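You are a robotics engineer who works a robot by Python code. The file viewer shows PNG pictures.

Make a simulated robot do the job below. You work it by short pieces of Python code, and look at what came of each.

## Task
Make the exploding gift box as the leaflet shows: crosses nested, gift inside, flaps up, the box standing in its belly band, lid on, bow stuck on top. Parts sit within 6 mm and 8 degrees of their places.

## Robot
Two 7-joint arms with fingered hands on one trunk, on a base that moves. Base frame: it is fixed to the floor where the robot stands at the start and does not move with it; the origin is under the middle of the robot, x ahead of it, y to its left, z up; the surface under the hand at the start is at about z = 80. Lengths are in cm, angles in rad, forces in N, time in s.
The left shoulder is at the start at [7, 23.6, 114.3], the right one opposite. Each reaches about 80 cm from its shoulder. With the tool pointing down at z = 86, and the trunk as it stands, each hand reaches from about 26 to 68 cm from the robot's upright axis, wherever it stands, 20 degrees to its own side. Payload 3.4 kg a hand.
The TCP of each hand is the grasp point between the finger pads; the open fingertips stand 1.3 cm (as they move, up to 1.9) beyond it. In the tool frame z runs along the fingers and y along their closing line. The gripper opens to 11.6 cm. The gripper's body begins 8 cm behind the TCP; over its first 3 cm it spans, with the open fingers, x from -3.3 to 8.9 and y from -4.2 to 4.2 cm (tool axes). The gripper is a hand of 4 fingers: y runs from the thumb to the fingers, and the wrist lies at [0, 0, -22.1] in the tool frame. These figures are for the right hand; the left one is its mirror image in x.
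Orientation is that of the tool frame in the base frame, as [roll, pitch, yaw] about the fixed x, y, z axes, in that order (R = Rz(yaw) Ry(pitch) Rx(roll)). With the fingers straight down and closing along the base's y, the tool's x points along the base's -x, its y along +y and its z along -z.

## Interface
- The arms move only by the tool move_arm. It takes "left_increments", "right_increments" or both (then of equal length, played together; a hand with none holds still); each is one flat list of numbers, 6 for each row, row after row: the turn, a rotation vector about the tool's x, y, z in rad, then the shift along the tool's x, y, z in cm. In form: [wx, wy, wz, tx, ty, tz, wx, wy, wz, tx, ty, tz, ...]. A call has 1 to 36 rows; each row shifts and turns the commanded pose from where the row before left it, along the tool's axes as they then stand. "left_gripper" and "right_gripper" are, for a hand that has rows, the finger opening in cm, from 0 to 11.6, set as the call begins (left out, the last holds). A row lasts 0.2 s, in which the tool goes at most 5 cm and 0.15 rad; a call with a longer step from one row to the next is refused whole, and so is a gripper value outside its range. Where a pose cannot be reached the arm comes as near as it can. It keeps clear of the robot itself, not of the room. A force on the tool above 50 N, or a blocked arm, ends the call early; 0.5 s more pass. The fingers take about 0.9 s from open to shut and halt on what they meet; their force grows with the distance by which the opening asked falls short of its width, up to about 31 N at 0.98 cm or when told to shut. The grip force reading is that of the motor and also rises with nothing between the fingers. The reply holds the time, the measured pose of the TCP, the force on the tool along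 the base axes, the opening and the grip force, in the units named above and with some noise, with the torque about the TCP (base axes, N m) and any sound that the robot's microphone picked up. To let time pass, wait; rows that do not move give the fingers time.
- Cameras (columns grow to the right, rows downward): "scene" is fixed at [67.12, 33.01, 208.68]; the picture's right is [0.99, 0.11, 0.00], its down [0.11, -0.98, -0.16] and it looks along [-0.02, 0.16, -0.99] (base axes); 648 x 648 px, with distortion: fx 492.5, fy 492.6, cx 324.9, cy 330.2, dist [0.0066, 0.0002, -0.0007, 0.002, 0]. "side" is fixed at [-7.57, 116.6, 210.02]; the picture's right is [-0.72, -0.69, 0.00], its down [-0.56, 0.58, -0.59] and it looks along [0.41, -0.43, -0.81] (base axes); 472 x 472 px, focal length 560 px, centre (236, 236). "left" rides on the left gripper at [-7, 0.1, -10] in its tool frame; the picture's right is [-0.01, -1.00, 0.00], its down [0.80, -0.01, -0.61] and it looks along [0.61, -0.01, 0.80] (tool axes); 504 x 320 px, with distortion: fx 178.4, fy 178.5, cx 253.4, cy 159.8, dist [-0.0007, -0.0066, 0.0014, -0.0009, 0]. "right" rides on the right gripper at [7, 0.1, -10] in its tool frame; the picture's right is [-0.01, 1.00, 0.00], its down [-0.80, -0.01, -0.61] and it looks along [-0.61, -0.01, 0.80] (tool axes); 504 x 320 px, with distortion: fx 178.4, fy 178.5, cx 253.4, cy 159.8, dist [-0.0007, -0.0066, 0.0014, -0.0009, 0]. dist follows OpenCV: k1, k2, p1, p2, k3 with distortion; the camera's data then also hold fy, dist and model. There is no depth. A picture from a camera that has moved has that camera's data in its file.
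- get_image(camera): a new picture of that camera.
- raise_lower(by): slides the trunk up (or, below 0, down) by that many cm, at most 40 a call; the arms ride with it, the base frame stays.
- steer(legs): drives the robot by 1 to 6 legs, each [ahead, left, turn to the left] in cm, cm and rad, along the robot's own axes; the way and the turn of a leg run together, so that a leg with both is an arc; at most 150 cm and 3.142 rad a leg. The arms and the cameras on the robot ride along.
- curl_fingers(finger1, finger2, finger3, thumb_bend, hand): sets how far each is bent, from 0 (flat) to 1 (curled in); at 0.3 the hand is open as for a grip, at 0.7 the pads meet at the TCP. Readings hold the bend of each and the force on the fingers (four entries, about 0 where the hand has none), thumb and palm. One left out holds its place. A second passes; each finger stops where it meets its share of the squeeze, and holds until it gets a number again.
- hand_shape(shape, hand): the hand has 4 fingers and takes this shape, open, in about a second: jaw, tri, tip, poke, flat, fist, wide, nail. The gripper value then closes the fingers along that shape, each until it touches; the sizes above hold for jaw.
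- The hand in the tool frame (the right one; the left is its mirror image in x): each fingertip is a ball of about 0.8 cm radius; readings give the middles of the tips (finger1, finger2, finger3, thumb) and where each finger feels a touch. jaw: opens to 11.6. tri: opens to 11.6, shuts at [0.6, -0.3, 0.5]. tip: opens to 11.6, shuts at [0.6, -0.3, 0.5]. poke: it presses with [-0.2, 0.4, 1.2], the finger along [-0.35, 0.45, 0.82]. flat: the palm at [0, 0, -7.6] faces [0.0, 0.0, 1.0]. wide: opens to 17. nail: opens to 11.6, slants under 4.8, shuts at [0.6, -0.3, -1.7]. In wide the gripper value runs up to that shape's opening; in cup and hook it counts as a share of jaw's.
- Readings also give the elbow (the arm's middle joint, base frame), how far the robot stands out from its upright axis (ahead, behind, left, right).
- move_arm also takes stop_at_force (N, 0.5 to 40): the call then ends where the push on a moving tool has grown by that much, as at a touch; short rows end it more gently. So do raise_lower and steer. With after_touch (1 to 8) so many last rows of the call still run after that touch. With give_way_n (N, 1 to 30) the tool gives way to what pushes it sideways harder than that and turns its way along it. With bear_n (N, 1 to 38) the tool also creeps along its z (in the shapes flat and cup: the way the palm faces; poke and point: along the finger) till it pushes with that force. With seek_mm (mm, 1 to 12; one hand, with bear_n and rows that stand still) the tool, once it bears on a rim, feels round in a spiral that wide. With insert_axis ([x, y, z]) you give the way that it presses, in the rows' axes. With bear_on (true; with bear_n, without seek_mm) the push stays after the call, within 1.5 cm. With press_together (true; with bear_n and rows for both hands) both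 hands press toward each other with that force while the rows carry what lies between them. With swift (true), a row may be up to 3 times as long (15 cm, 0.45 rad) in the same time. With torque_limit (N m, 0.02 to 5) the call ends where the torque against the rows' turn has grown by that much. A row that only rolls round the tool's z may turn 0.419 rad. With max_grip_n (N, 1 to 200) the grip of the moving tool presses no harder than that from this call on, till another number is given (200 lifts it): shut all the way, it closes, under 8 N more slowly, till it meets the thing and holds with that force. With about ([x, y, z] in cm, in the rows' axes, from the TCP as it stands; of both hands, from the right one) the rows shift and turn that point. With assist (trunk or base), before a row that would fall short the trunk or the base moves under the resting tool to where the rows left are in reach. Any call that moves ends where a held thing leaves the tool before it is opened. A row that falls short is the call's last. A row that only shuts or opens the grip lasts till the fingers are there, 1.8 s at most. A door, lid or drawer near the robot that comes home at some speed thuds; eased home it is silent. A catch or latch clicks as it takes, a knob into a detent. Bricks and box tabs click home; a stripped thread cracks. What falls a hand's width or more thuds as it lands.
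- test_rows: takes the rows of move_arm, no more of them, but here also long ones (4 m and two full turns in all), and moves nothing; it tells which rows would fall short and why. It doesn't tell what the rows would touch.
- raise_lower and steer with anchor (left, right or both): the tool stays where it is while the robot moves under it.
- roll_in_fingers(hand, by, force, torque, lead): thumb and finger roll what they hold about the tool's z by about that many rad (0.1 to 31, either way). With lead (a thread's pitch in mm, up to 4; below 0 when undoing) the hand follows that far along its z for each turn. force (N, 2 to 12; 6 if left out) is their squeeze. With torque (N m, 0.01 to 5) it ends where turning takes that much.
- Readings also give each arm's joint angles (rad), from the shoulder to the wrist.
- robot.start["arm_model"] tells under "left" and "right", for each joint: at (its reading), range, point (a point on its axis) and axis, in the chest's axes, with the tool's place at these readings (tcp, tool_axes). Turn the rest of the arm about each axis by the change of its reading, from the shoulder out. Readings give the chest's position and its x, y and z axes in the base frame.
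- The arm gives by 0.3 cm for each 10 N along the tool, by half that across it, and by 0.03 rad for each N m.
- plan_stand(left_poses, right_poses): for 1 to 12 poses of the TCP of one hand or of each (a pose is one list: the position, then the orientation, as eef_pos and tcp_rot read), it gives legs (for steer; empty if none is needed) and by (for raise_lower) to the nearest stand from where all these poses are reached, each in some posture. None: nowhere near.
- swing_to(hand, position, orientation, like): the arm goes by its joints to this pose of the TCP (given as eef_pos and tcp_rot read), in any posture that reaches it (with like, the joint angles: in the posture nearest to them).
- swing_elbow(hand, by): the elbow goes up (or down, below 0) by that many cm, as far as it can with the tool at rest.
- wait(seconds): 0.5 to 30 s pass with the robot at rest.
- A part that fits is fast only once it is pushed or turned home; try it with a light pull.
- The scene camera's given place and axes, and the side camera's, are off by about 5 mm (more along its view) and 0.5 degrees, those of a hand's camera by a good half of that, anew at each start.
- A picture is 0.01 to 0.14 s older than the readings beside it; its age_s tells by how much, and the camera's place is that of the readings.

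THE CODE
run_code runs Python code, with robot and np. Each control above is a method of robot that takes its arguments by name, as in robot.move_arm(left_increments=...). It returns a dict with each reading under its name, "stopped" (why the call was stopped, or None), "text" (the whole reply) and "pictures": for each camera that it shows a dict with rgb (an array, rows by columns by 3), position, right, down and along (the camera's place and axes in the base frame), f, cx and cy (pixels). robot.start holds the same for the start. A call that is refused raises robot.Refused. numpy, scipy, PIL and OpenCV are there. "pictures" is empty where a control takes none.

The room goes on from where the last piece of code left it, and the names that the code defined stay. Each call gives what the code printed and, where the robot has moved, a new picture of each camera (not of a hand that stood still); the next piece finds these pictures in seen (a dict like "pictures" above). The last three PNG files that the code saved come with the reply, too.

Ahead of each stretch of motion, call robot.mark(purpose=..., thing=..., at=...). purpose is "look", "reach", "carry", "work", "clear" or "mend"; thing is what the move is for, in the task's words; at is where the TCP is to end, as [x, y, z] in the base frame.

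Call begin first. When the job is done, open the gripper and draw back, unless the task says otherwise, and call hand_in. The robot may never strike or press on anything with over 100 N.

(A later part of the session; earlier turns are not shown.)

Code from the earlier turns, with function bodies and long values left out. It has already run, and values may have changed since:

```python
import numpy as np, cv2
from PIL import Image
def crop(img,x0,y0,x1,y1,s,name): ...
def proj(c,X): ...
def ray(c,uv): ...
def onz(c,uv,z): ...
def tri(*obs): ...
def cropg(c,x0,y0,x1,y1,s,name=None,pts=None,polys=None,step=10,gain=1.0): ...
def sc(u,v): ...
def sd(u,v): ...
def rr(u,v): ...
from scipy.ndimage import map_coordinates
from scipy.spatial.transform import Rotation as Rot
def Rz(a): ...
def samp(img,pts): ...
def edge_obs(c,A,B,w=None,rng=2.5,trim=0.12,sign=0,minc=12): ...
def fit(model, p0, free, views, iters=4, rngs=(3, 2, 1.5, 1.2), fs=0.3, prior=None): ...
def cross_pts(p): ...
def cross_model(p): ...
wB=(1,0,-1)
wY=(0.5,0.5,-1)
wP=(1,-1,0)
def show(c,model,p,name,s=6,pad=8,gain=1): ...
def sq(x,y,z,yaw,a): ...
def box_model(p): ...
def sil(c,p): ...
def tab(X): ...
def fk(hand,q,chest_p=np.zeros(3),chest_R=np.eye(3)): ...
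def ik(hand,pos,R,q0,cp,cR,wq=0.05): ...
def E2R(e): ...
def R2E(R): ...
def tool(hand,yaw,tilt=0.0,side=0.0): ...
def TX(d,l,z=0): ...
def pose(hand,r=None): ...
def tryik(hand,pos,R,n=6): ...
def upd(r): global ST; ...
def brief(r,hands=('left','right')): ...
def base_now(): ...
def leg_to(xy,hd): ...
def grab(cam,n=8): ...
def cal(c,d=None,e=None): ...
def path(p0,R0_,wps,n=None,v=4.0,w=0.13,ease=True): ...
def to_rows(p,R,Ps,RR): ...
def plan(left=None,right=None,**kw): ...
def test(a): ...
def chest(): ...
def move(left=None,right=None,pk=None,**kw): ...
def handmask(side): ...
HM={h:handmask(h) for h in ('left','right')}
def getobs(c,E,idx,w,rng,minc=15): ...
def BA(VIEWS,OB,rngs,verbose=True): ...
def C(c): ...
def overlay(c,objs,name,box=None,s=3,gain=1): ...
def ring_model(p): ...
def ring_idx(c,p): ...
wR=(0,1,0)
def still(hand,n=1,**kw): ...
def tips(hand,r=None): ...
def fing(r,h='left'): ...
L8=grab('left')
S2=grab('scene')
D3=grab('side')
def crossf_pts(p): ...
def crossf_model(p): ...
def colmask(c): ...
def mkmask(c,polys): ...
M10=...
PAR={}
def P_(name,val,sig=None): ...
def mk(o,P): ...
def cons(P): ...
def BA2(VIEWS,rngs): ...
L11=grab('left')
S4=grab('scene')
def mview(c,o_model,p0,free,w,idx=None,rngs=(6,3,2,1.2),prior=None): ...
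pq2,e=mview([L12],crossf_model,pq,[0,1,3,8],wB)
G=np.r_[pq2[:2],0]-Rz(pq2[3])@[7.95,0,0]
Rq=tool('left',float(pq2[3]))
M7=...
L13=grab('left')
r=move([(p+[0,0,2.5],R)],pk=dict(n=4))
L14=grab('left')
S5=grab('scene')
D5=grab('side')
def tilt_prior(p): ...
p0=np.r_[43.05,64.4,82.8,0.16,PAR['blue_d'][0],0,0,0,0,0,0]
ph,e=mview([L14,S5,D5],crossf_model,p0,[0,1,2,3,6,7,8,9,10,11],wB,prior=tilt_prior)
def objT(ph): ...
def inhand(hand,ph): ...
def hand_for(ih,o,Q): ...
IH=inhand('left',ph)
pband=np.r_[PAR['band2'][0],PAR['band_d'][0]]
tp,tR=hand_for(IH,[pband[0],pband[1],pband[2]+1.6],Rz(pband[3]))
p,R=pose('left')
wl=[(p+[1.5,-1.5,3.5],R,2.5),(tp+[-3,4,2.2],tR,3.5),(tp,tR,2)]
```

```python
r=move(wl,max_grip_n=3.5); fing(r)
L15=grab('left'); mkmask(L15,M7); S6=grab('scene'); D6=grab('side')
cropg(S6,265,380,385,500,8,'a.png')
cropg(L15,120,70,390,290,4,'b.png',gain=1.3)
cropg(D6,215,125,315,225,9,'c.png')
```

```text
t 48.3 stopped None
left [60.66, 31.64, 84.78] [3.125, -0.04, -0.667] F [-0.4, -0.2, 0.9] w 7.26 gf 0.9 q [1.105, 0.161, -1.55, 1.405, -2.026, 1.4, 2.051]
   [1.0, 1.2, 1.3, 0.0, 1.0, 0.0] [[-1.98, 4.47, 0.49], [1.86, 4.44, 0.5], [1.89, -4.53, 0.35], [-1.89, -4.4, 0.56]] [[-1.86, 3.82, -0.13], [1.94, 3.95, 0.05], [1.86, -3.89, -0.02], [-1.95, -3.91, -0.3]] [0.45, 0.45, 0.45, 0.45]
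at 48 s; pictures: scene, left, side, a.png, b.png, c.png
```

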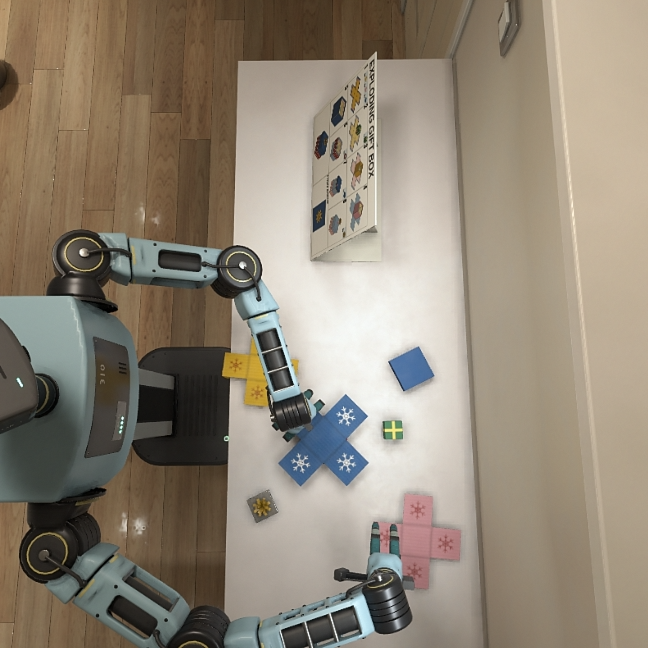

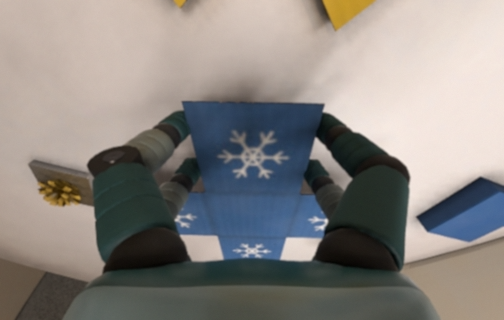

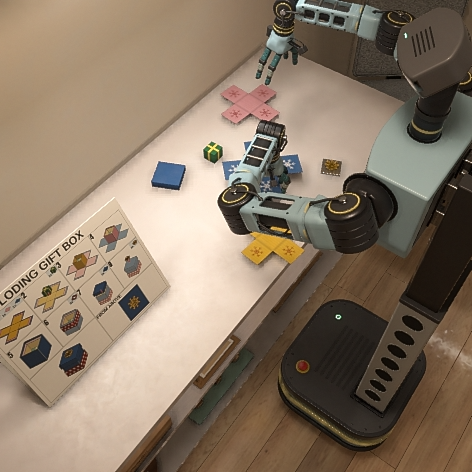

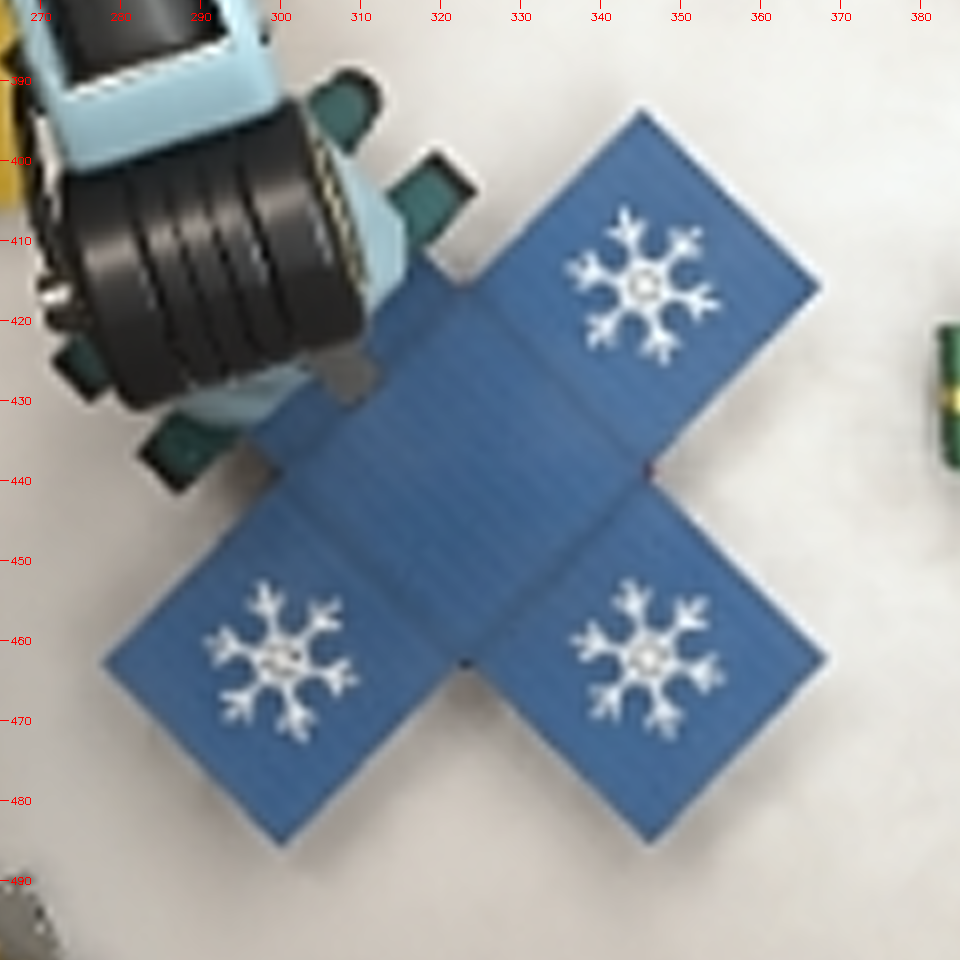

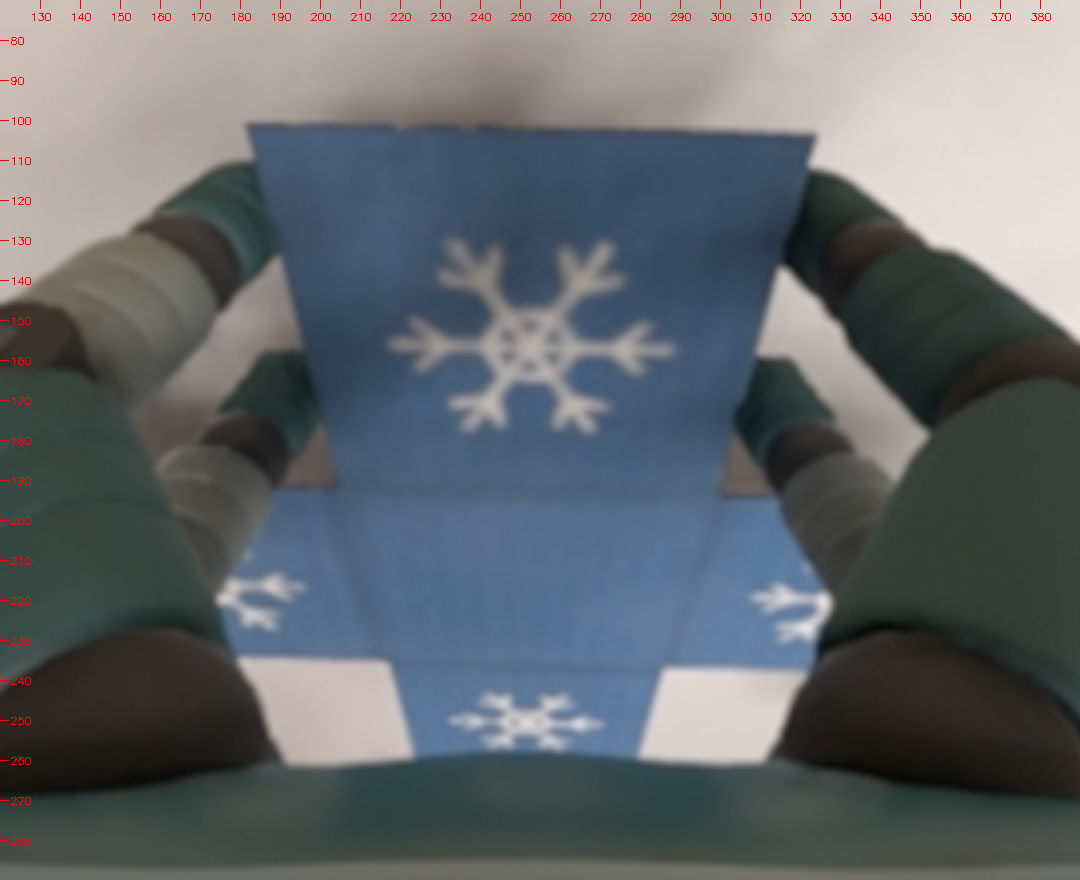

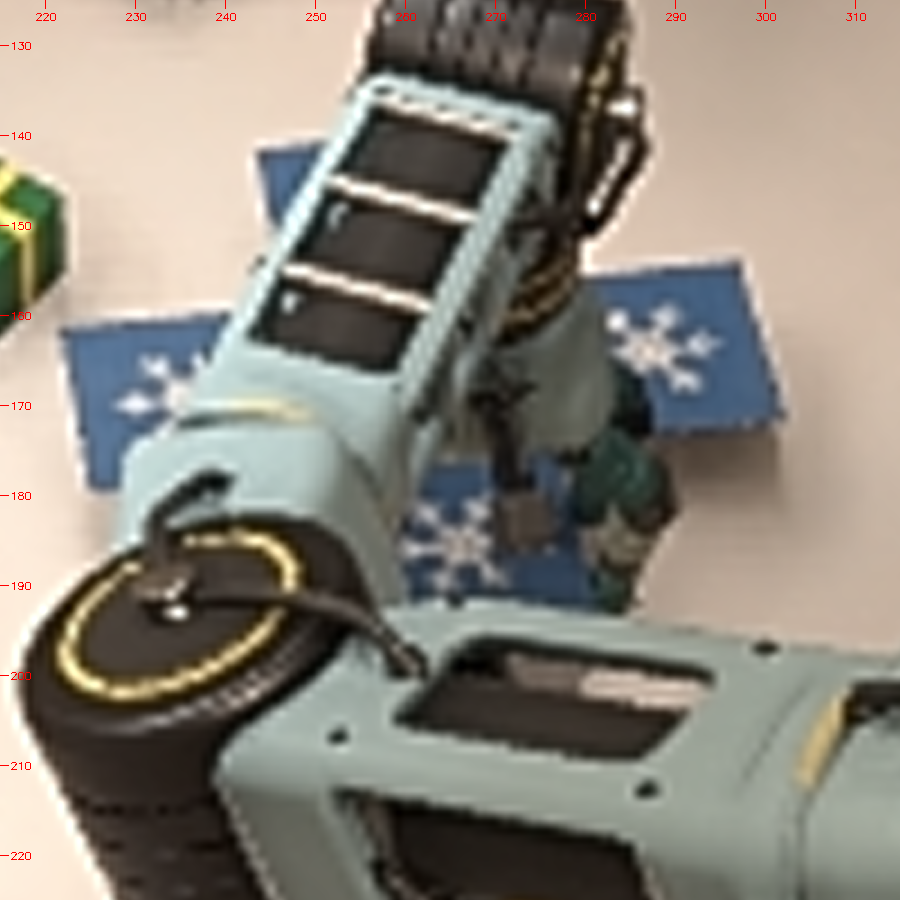

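```python
mkmask(S6,[[[260,380],[330,380],[328,408],[319,413],[314,432],[298,438],[288,446],[260,440]]])
mkmask(D6,[[[255,120],[292,120],[283,158],[292,175],[292,195],[320,230],[210,230],[227,175],[240,152]]])
p0=np.r_[67.15,26.7,84.7,-0.666,PAR['blue_d'][0],0,0,0,0,0,0]
ph,e=mview([L15,S6,D6],crossf_model,p0,[0,1,2,3,6,7,8,9,10,11],wB,prior=tilt_prior);print(ph,e)
print(mview([S6],crossf_model,ph,[0,1,3],wB))
print(mview([L15],crossf_model,ph,[0,1,3],wB))
for c in (S2,S4,S5,D3,D5,L8,L11):
    try: print(c['name'],mview([c],ring_model,pband,[0,1,3],wR,idx=ring_idx,rngs=(1.5,1)))
    except Exception as ex: print(ex)
# redness centroid of the walls in the scene picture
im=(S2['f32']+S4['f32']+S5['f32'])/3; red=im[...,0]-im[...,1]; cc=C(S2)
for k in range(4):
    n=Rz(pband[3]+k*np.pi/2)@[1,0,0]; t=Rz(pband[3]+k*np.pi/2)@[0,1,0]; out=[]
    for rg in ((-3,0),(0,3)):
        s=np.arange(3.3,5.0,0.02); u=np.linspace(*rg,40)
        X=np.r_[pband[:2],81.78]+s[:,None,None]*n+u[None,:,None]*t
        uv=proj(cc,X.reshape(-1,3)); v=map_coordinates(red,[uv[:,1],uv[:,0]],order=1).reshape(len(s),-1).mean(1)
        v=v-np.interp(s,[s[4],s[-5]],[v[:8].mean(),v[-8:].mean()]); v=np.clip(v-0.2*v.max(),0,None); out.append((round((v*s).sum()/v.sum(),3),round(v.max(),1)))
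    print(k,n[:2],out)
```

```text
[67.224 26.508 84.818 -0.664  3.853 11.755  0.003  0.002 -0.017 -0.009  0.023  0.027] (321, 0.061)
(array([67.226, 26.51 , 84.818, -0.663,  3.853, 11.755,  0.003,  0.002, -0.017, -0.009,  0.023,  0.027]), (197, 0.07))
(array([67.223, 26.508, 84.818, -0.664,  3.853, 11.755,  0.003,  0.002, -0.017, -0.009,  0.023,  0.027]), (72, 0.041))
scene (array([67.351, 26.628, 83.473, -0.681,  4.176,  3.388,  0.056]), (160, 0.37))
scene (array([67.346, 26.636, 83.473, -0.681,  4.176,  3.388,  0.056]), (162, 0.373))
scene (array([67.35 , 26.633, 83.473, -0.68 ,  4.176,  3.388,  0.056]), (161, 0.381))
side (array([67.334, 26.488, 83.473, -0.656,  4.176,  3.388,  0.056]), (127, 0.133))
side (array([67.334, 26.488, 83.473, -0.656,  4.176,  3.388,  0.056]), (127, 0.131))
left (array([67.36 , 26.499, 83.473, -0.665,  4.176,  3.388,  0.056]), (234, 0.092))
left (array([67.326, 26.665, 83.473, -0.655,  4.176,  3.388,  0.056]), (93, 0.157))
0 [ 0.788 -0.616] [(np.float64(4.15), np.float64(21.4)), (np.float64(4.152), np.float64(17.3))]
1 [0.616 0.788] [(np.float64(4.161), np.float64(2.2)), (np.float64(4.144), np.float64(5.8))]
2 [-0.788  0.616] [(np.float64(4.203), np.float64(1.0)), (np.float64(4.176), np.float64(7.3))]
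3 [-0.616 -0.788] [(np.float64(4.2), np.float64(21.4)), (np.float64(4.204), np.float64(18.2))]
at 48 s; pictures: none, as the robot has not moved
```

```python
BC=np.array([67.335,26.495]); BY=-0.664; ZR=83.48
IH=inhand('left',ph)
tp,tR=hand_for(IH,[*BC,ZR+0.06+0.3],Rz(BY)); print(tp,R2E(tR))
r=move([(tp,tR)],pk=dict(n=3)); fing(r)
L16=grab('left'); mkmask(L16,M7); S7=grab('scene'); D7=grab('side'); S7['mask']=S6['mask']; D7['mask']=D6['mask']
p0=ph.copy(); p0[:3]=[*BC,ZR+0.36]; p0[10:]=0
ph,e=mview([L16,S7,D7],crossf_model,p0,[0,1,2,3,6,7,8,9,10,11],wB,prior=tilt_prior,rngs=(4,2,1.2));print(ph,e)
print(mview([S7],crossf_model,ph,[0,1,3],wB,rngs=(2,1.2))[0][:4])
cropg(S7,265,380,385,500,8,'a.png')
```

```text
[60.779 31.626 83.506] [ 3.124 -0.076 -0.667]
t 49.5 stopped None
left [60.92, 31.52, 83.66] [3.126, -0.078, -0.669] F [-0.2, -0.9, -0.8] w 7.53 gf 1.8 q [1.082, 0.173, -1.562, 1.407, -2.061, 1.346, 2.053]
   [0.5, 1.0, 1.0, 0.1, 0.5, 0.0] [[-1.98, 4.47, 0.49], [1.86, 4.44, 0.5], [1.89, -4.53, 0.35], [-1.89, -4.5, 0.5]] [[-1.87, 3.88, -0.18], [1.93, 3.87, 0.02], [1.93, -3.94, -0.05], [-1.92, -3.92, -0.23]] [0.44, 0.44, 0.45, 0.43]
[67.466 26.436 83.91  -0.663  3.853 11.755  0.026  0.02  -0.033  0.022 -0.008 -0.012] (321, 0.076)
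[67.464 26.433 83.91  -0.663]
at 50 s; pictures: scene, left, side, a.png
```

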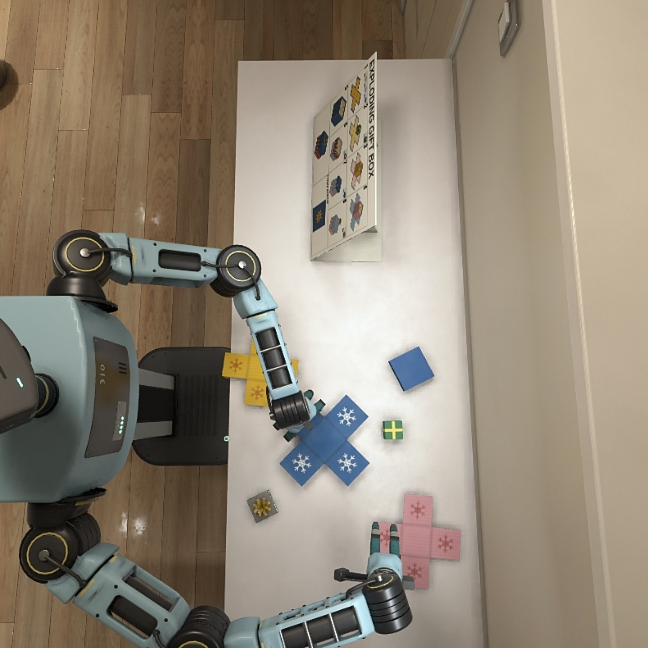

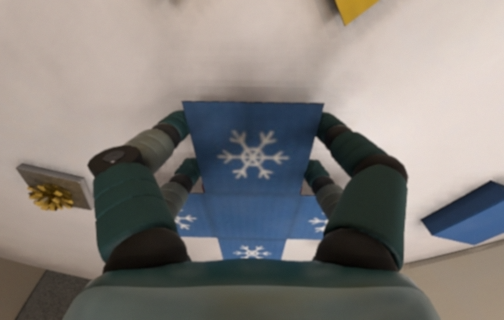

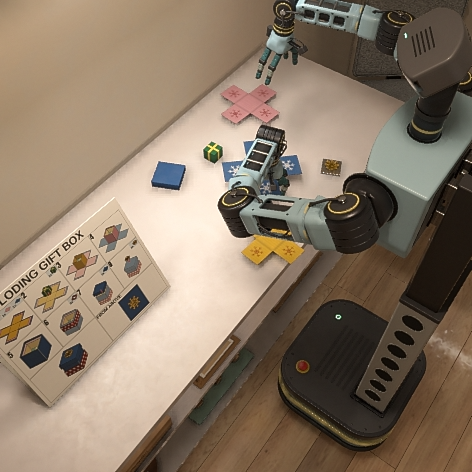

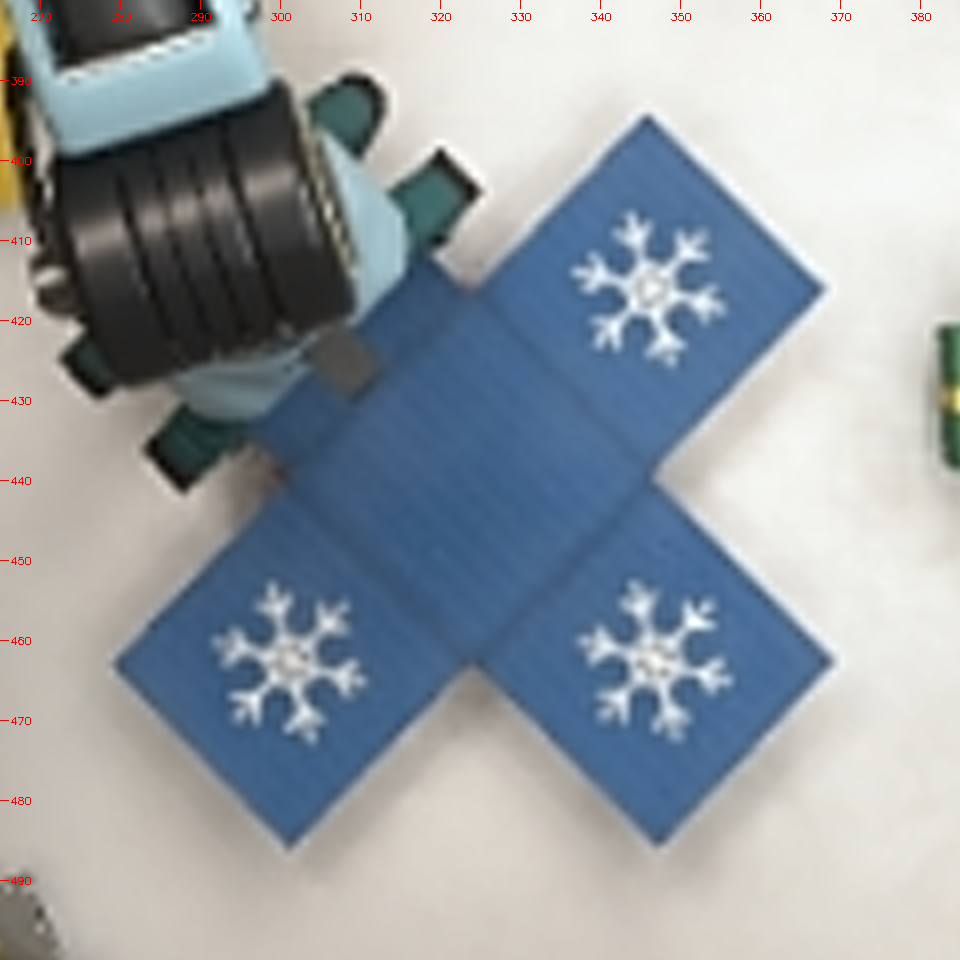

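```python
def nudge(hand,d,rot=None,n=2,**kw):
    p,R=pose(hand); Q=R if rot is None else Rot.from_rotvec(rot).as_matrix()@R
    W=[(p+np.array(d,float),Q)]
    return move(**{hand:W},pk=dict(n=n),**kw)
r=nudge('left',[-0.13,0.06,-0.35],n=3); fing(r)
L17=grab('left'); mkmask(L17,M7); S8=grab('scene'); D8=grab('side'); S8['mask']=S6['mask']; D8['mask']=D6['mask']
p0=ph.copy(); p0[:3]=[*BC,ZR+0.06]; p0[10:]=0
ph,e=mview([L17,S8,D8],crossf_model,p0,[0,1,2,3,6,7,8,9,10,11],wB,prior=tilt_prior,rngs=(4,2,1.2));print(ph,e)
cropg(S8,265,380,385,500,8,'a.png')
```

```text
t 50.7 stopped None
left [60.65, 31.54, 83.18] [3.126, -0.078, -0.669] F [0.2, -0.1, 0.0] w 7.22 gf 0.5 q [1.077, 0.173, -1.567, 1.408, -2.066, 1.34, 2.056]
   [0.5, 0.9, 0.9, 0.0, 0.5, 0.0] [[-1.9, 4.48, 0.35], [1.86, 4.44, 0.5], [1.88, -4.54, 0.53], [-1.84, -4.56, 0.38]] [[-1.93, 3.9, -0.31], [1.9, 3.85, 0.08], [1.88, -3.94, -0.06], [-1.9, -4.0, -0.35]] [0.44, 0.44, 0.45, 0.46]
[67.25  26.435 83.611 -0.665  3.853 11.755  0.062  0.009 -0.026  0.003  0.002  0.002] (316, 0.079)
at 51 s; pictures: scene, left, side, a.png
```

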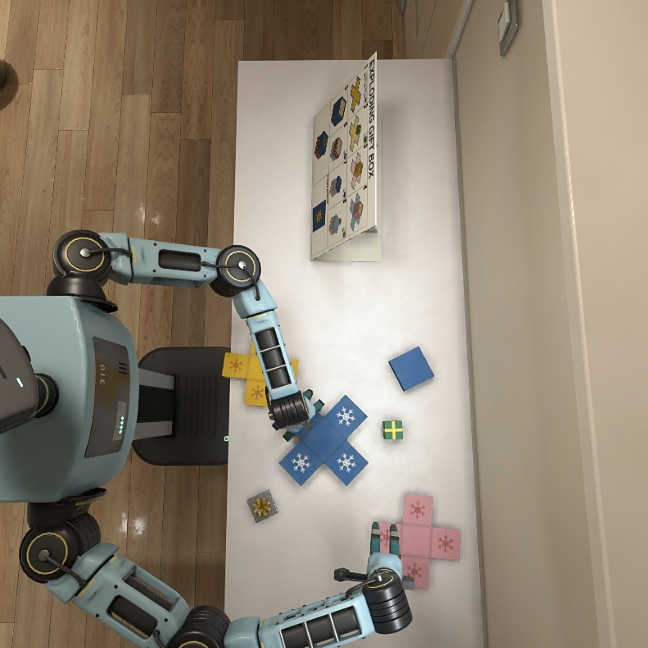

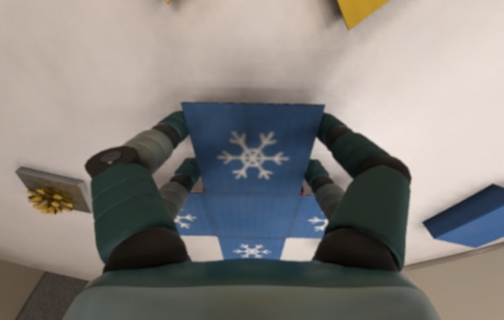

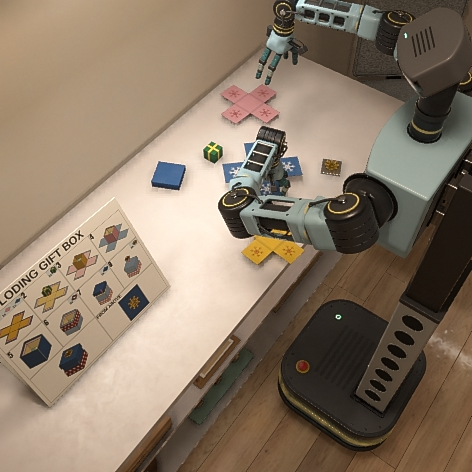

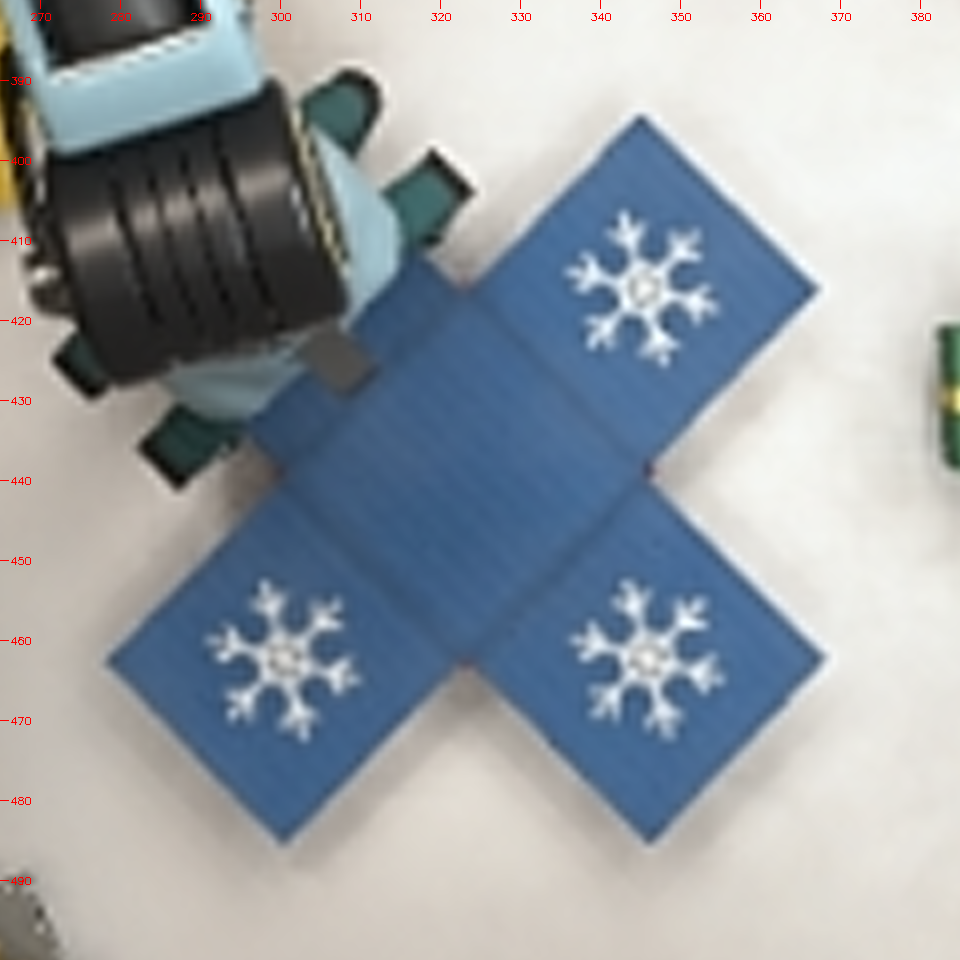

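```python
pband[:2]=BC; pband[3]=BY
a=overlay(L17,[(ring_model,pband)],None,(175,170,225,210),12,gain=1.5); b=overlay(L17,[(ring_model,pband)],None,(280,170,330,210),12,gain=1.5)
a2=cropg(L17,175,170,225,210,12,gain=1.5); b2=cropg(L17,280,170,330,210,12,gain=1.5)
Image.fromarray(np.vstack([np.hstack([a,b]),np.hstack([a2,b2])])).save('a.png')
overlay(S8,[(lambda p:ring_model(p)[:4],pband)],'b.png',(290,405,356,472),14)
```

```text
at 51 s; pictures: a.png, b.png
```

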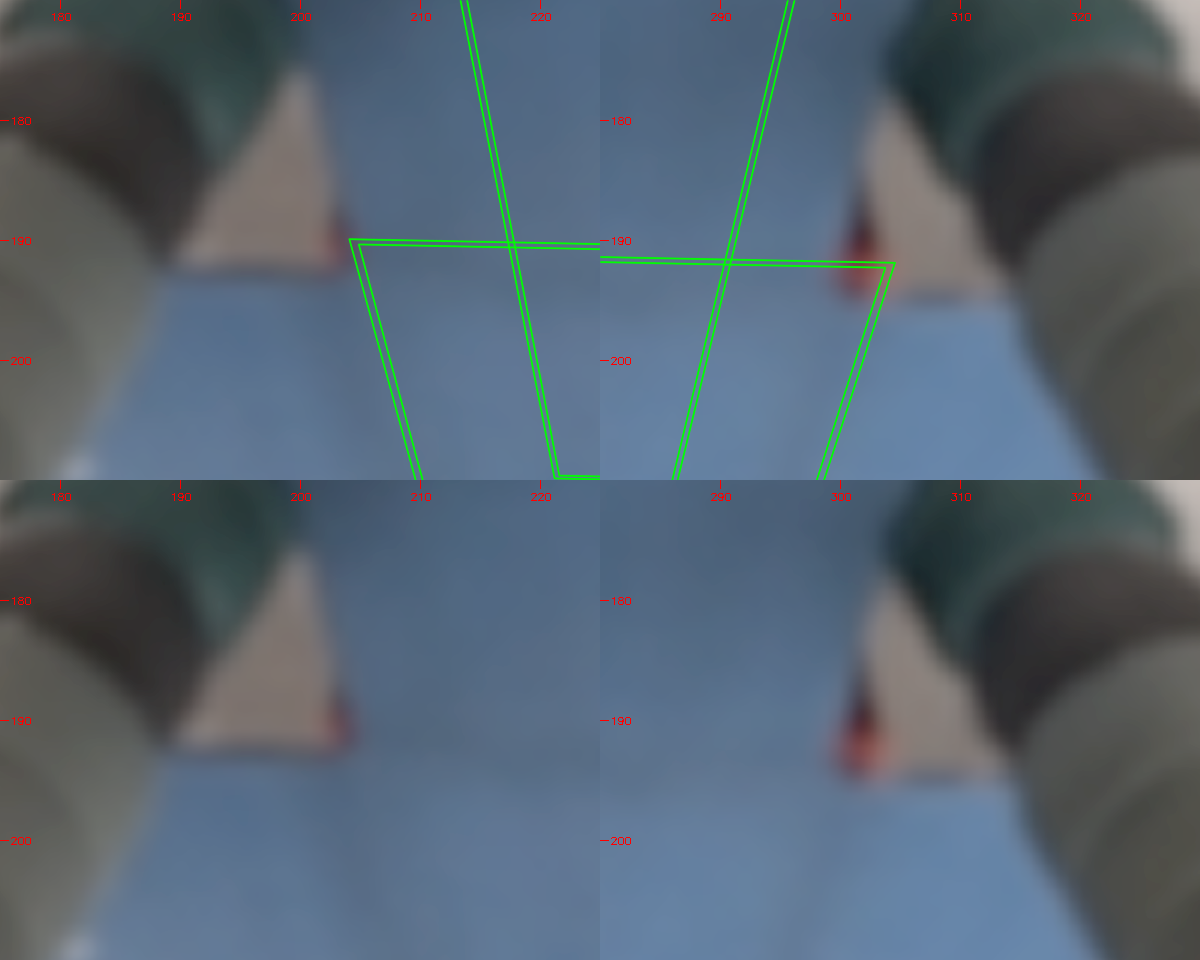

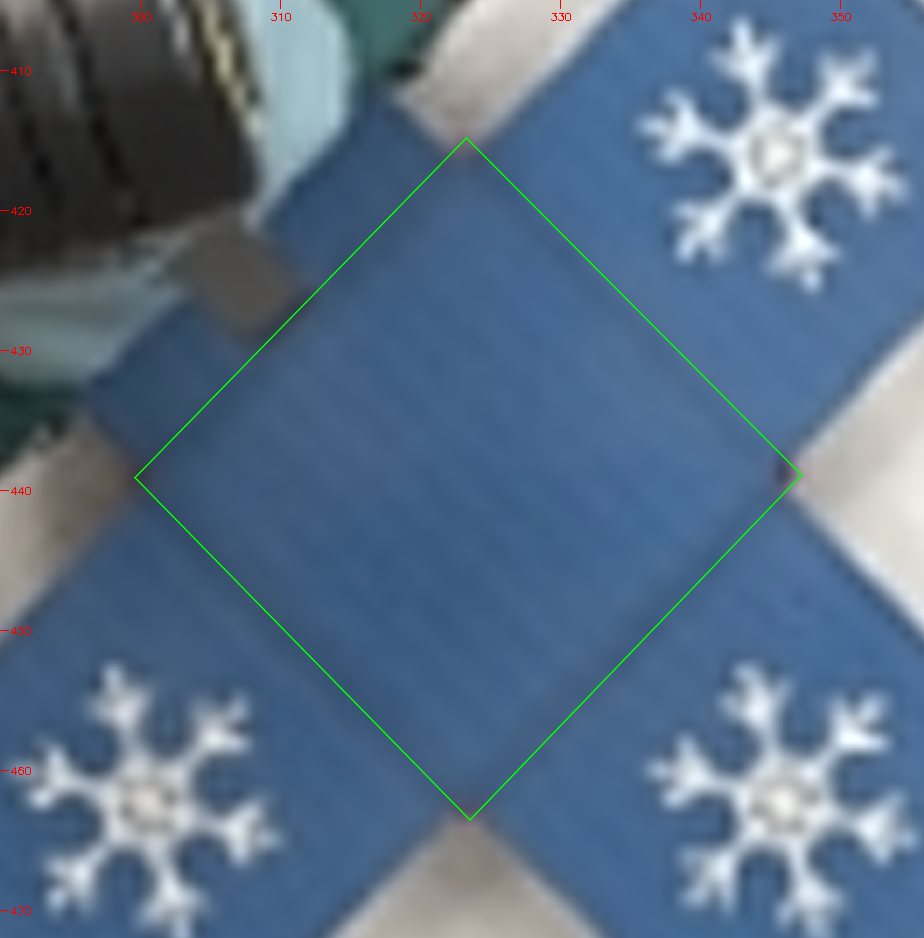

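```python
robot.mark(purpose='clear',thing='blue cross',at=[49,49.5,98])
r=still('left',1,left_gripper=9.6)
p,R=pose('left')
pY=np.r_[PAR['yellow'][0],PAR['yellow_d'][0],0,0,0,0]
hY=pY[3]-np.pi/2; RY=tool('left',hY); GY=np.r_[pY[:2],0]-Rz(hY)@[6.55,0,0]; print(GY)
r=move([(p+[0,0,3.5],R,2.0),(GY+[0,0.8,98],RY)])
S9=grab('scene'); D9=grab('side')
pb_,e=mview([S9,D9],crossf_model,ph,[0,1,2,3,6,7,8,9,10,11],wB,prior=tilt_prior,rngs=(3,2,1.2));print(pb_,e)
robot.mark(purpose='reach',thing='pink cross',at=[85.1,4.9,81.9])
r=upd(robot.raise_lower(by=-10)); brief(r)
R3=grab('right'); R3['mask']=HM['right']; L18=grab('left'); mkmask(L18,M10)
pP=np.r_[PAR['pink'][0],PAR['pink_d'][0],0,0,0,0]
print(mview([R3],crossf_model,pP,[0,1,2,3],(1,-0.5,0)))
print(mview([L18],crossf_model,pY,[0,1,2,3],wY))
overlay(R3,[(crossf_model,pP)],'a.png',(160,70,350,220),6)
```

```text
t 51.9 stopped None
left [60.65, 31.54, 83.18] [3.126, -0.078, -0.669] F [0.2, 0.2, -0.2] w 9.5 gf 0.1 q [1.077, 0.173, -1.567, 1.408, -2.066, 1.34, 2.056]
[48.852 48.964  0.   ]
t 54.5 stopped None
left [48.7, 49.88, 98.22] [3.14, -0.003, -1.556] F [0.5, -0.4, 0.4] w 9.51 gf 0.1 q [1.333, 0.988, -1.468, 2.339, -1.733, 1.588, 1.237]
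[67.257 26.457 83.656 -0.663  3.853 11.755  0.026 -0.009 -0.002  0.007  0.005 -0.003] (349, 0.057)
t 56.3 stopped None
left [48.67, 49.89, 88.35] [3.139, -0.001, -1.554] F [-0.1, -0.6, 0.0] w 9.51 gf 0.1 q [1.332, 0.984, -1.47, 2.334, -1.735, 1.59, 1.237]
right [82.08, 4.57, 91.27] [3.137, 0.079, -3.119] F [0.4, -0.2, 0.0] w 11.6 gf 0.0 q [1.499, 0.71, -1.468, 1.014, -1.674, 1.513, 1.97]
(array([92.509,  5.161, 81.264,  0.024,  3.5  , 10.708,  0.   ,  0.   ,  0.   ,  0.   ]), (125, 0.072))
(array([48.797, 42.291, 81.245,  0.016,  3.09 ,  9.595,  0.   ,  0.   ,  0.   ,  0.   ]), (258, 0.057))
at 56 s; pictures: scene, right, left, side, a.png
```

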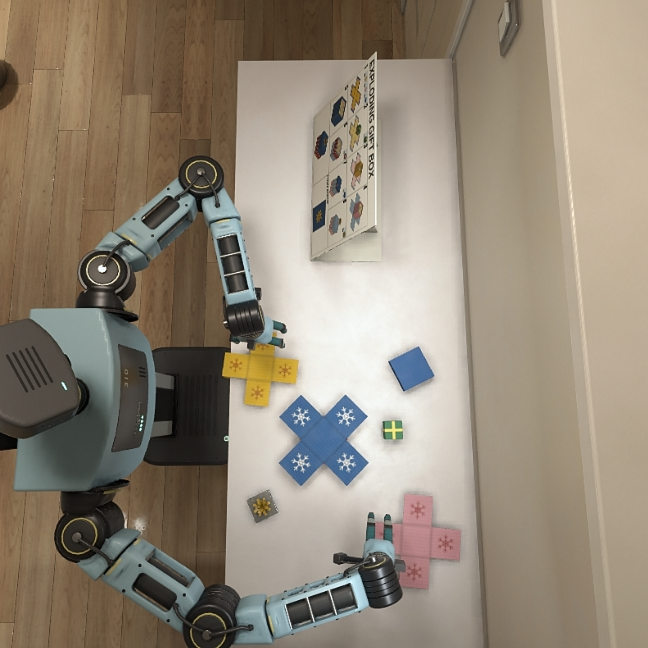

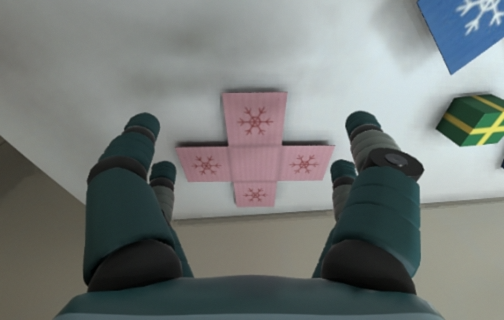

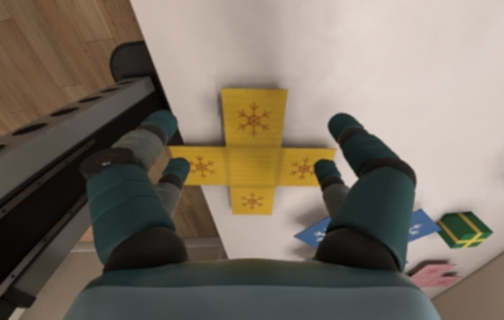

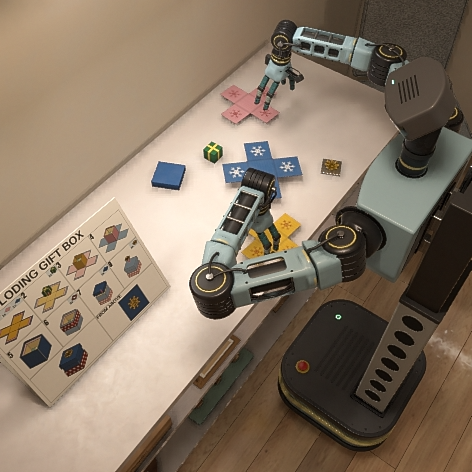

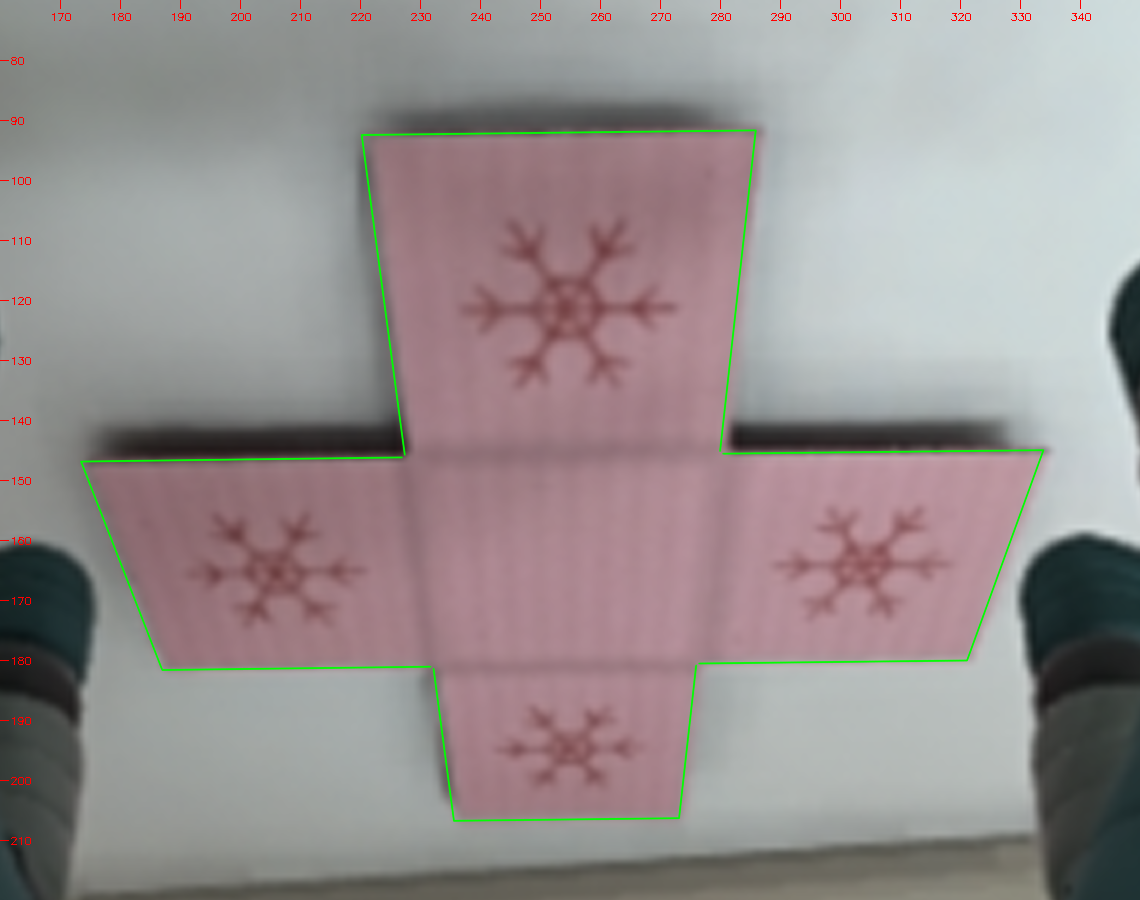

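```python
pP[:4]=[92.49,5.12,81.27,0.024]; pY[:4]=[48.87,42.35,81.27,0.015]
hP=pP[3]; GP=np.r_[pP[:2],0]-Rz(hP)@[7.85,0,0]; RP=tool('right',hP,0.035)
hY=pY[3]-np.pi/2; RY=tool('left',hY); GY=np.r_[pY[:2],0]-Rz(hY)@[6.75,0,0]
wr=[(GP+[-0.3,0,85],RP,3),(GP+[0,0,82.0],RP,1.5)]; wl=[(GY+[0,0,85],RY,3),(GY+[0,0,82.0],RY,1.5)]
a=plan(wl,wr); res=robot.test_rows(**a); print(res['text'])
if 'every row' in res['text']:
    r=move(wl,wr,left_gripper=8.2,right_gripper=9.0); print(tips('left'),tips('right'))
    R4=grab('right'); L19=grab('left')
    def mirror(M): return [[[504-x,y+(12 if y>240 else 0)] for x,y in pl] for pl in M]
    M8=[[[55,320],[98,260],[84,152],[122,135],[150,106],[186,106],[192,130],[200,160],[198,185],[186,215],[195,254],[305,254],[316,215],[304,185],[304,156],[316,109],[354,109],[412,160],[406,265],[446,320]]]
    mkmask(L19,M8); mkmask(R4,mirror(M8)); R4['mask']|=HM['right']; wP2=(1,-0.5,0)
    pP2,e=mview([R4],crossf_model,pP,[0,1,2,3],wP2);print(pP2,e)
    pY2,e=mview([L19],crossf_model,pY,[0,1,2,3],wY);print(pY2,e)
    overlay(R4,[(crossf_model,pP2)],'a.png',s=2.5)
```

```text
every row is in reach
left fingertips at the last pose, as now bent (base frame): [[43.2, 50.8, 81.5], [43.3, 47.0, 81.4], [54.4, 47.2, 81.4], [54.4, 51.0, 81.5]]
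right fingertips at the last pose, as now bent (base frame): [[82.4, 11.6, 81.3], [86.2, 11.7, 81.4], [86.5, -1.5, 81.4], [82.7, -1.6, 81.3]]
t 58.6 stopped None
left [48.97, 48.96, 81.8] [-3.14, 0.003, -1.556] F [-0.5, -0.9, -0.1] w 8.26 gf 0.0 q [1.206, 0.925, -1.574, 2.262, -1.934, 1.487, 1.248]
right [84.64, 5.02, 81.87] [-3.141, 0.031, -3.117] F [-0.5, -0.4, 0.2] w 8.94 gf 0.1 q [1.374, 0.349, -1.478, 0.356, -1.663, 1.372, 1.676]
[[44.013 50.828 81.308]
 [44.22  46.971 81.287]
 [53.918 47.134 81.372]
 [53.862 50.924 81.364]] [[82.654 10.322 81.359]
 [86.353 10.393 81.424]
 [86.663 -0.232 81.462]
 [82.917 -0.334 81.315]]
[92.219  5.203 81.883  0.026  3.5   10.708  0.     0.     0.     0.   ] (64, 0.12)
[49.012 42.363 81.309  0.013  3.09   9.595  0.     0.     0.     0.   ] (164, 0.127)
at 59 s; pictures: scene, right, left, side, a.png
```

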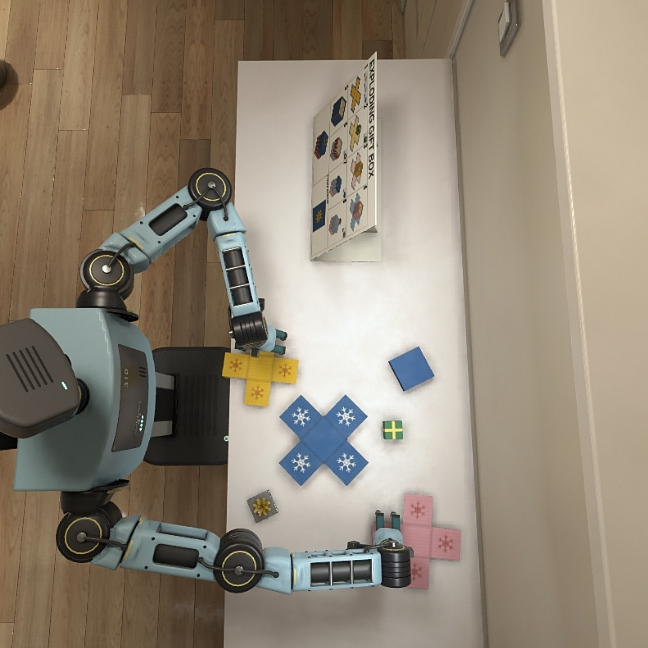

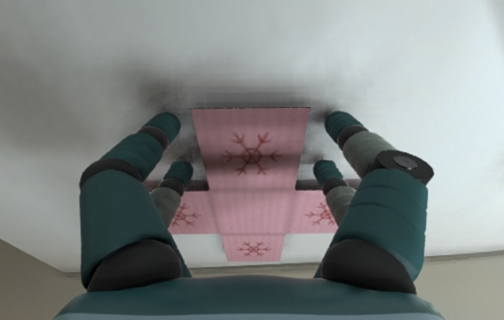

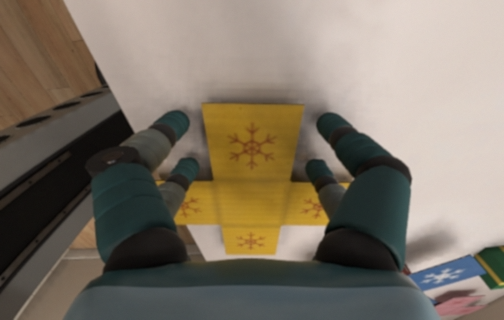

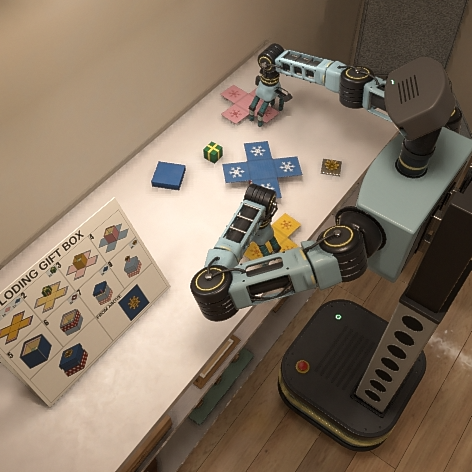

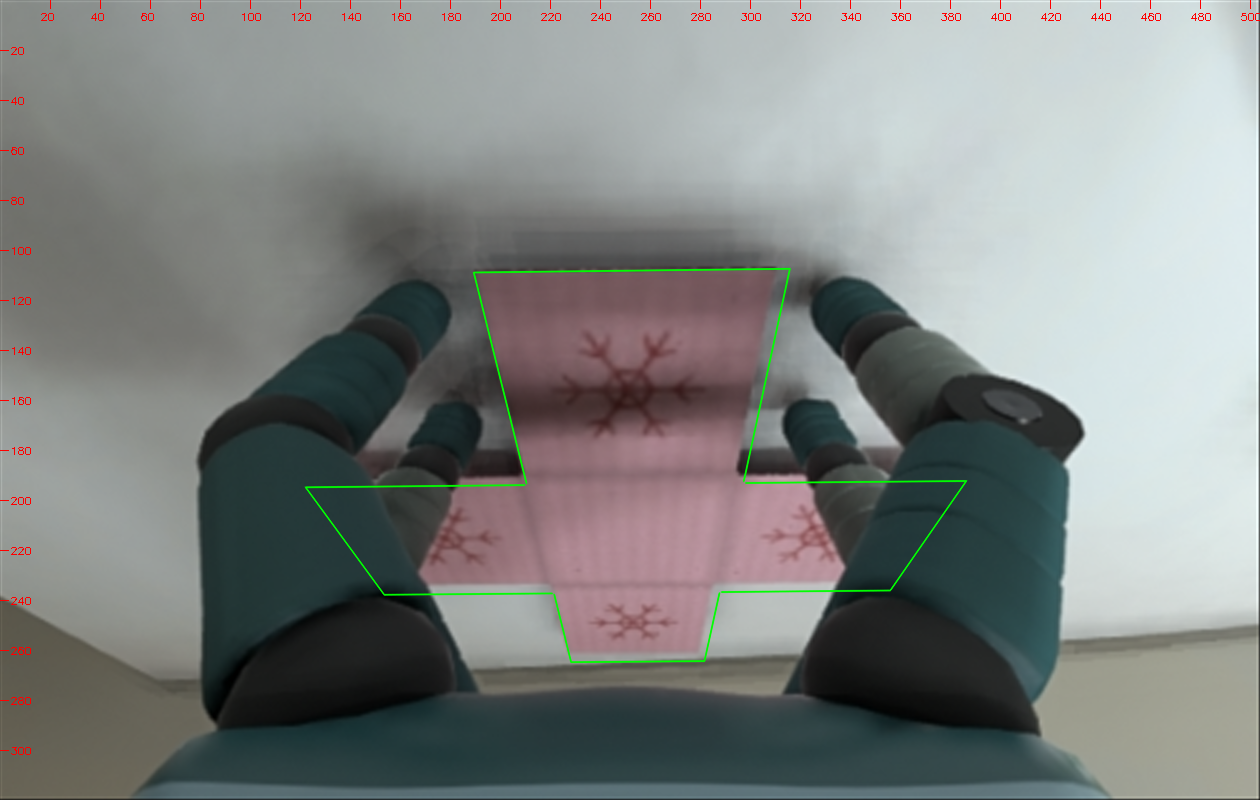

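```python
_getobs=getobs
def getobs(c,E,idx,w,rng,minc=None): return _getobs(c,E,idx,w,rng,minc=5 if tuple(w)==(1,-1,0) else 12)
pP2,e=mview([R4],crossf_model,pP,[0,1,2,3],wP,rngs=(4,3,2,1.5));print(pP2,e)
print(mview([R3],crossf_model,pP,[0,1,2,3],wP,rngs=(4,3,2,1.5)))
p,R=pose('right'); loc=R.T@(pP2[:3]-p); print(loc)
if abs(loc[1])<0.3 and abs(pP2[2]-81.3)<0.25:
    r=move(None,[(p+[0,0,-0.1],R)],pk=dict(n=2),right_gripper=6.75,max_grip_n=3.5); fing(r,'right'); print(tips('right'))
```

```text
[92.405  5.017 81.396  0.022  3.5   10.708  0.     0.     0.     0.   ] (180, 0.099)
(array([92.424,  5.156, 81.374,  0.024,  3.5  , 10.708,  0.   ,  0.   ,  0.   ,  0.   ]), (304, 0.078))
[-7.744 -0.193  0.714]
t 60.7 stopped None
right [84.6, 4.99, 81.76] [-3.141, 0.031, -3.115] F [-0.3, 0.1, 0.6] w 6.88 gf 3.3 q [1.372, 0.349, -1.478, 0.354, -1.663, 1.37, 1.676]
   [0.7, 1.1, 1.4, 0.0, 0.5, 0.1] [[1.88, 4.13, 0.58], [-1.95, 4.12, 0.5], [-1.82, -4.2, 0.53], [1.89, -4.27, 0.52]] [[1.82, 3.45, 0.38], [-1.89, 3.46, 0.55], [-1.79, -3.53, 0.49], [1.9, -3.65, 0.41]] [0.47, 0.47, 0.47, 0.46]
[[82.63   9.069 81.12 ]
 [86.454  9.16  81.318]
 [86.547  0.84  81.289]
 [82.841  0.671 81.184]]
at 61 s; pictures: scene, right, side
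```

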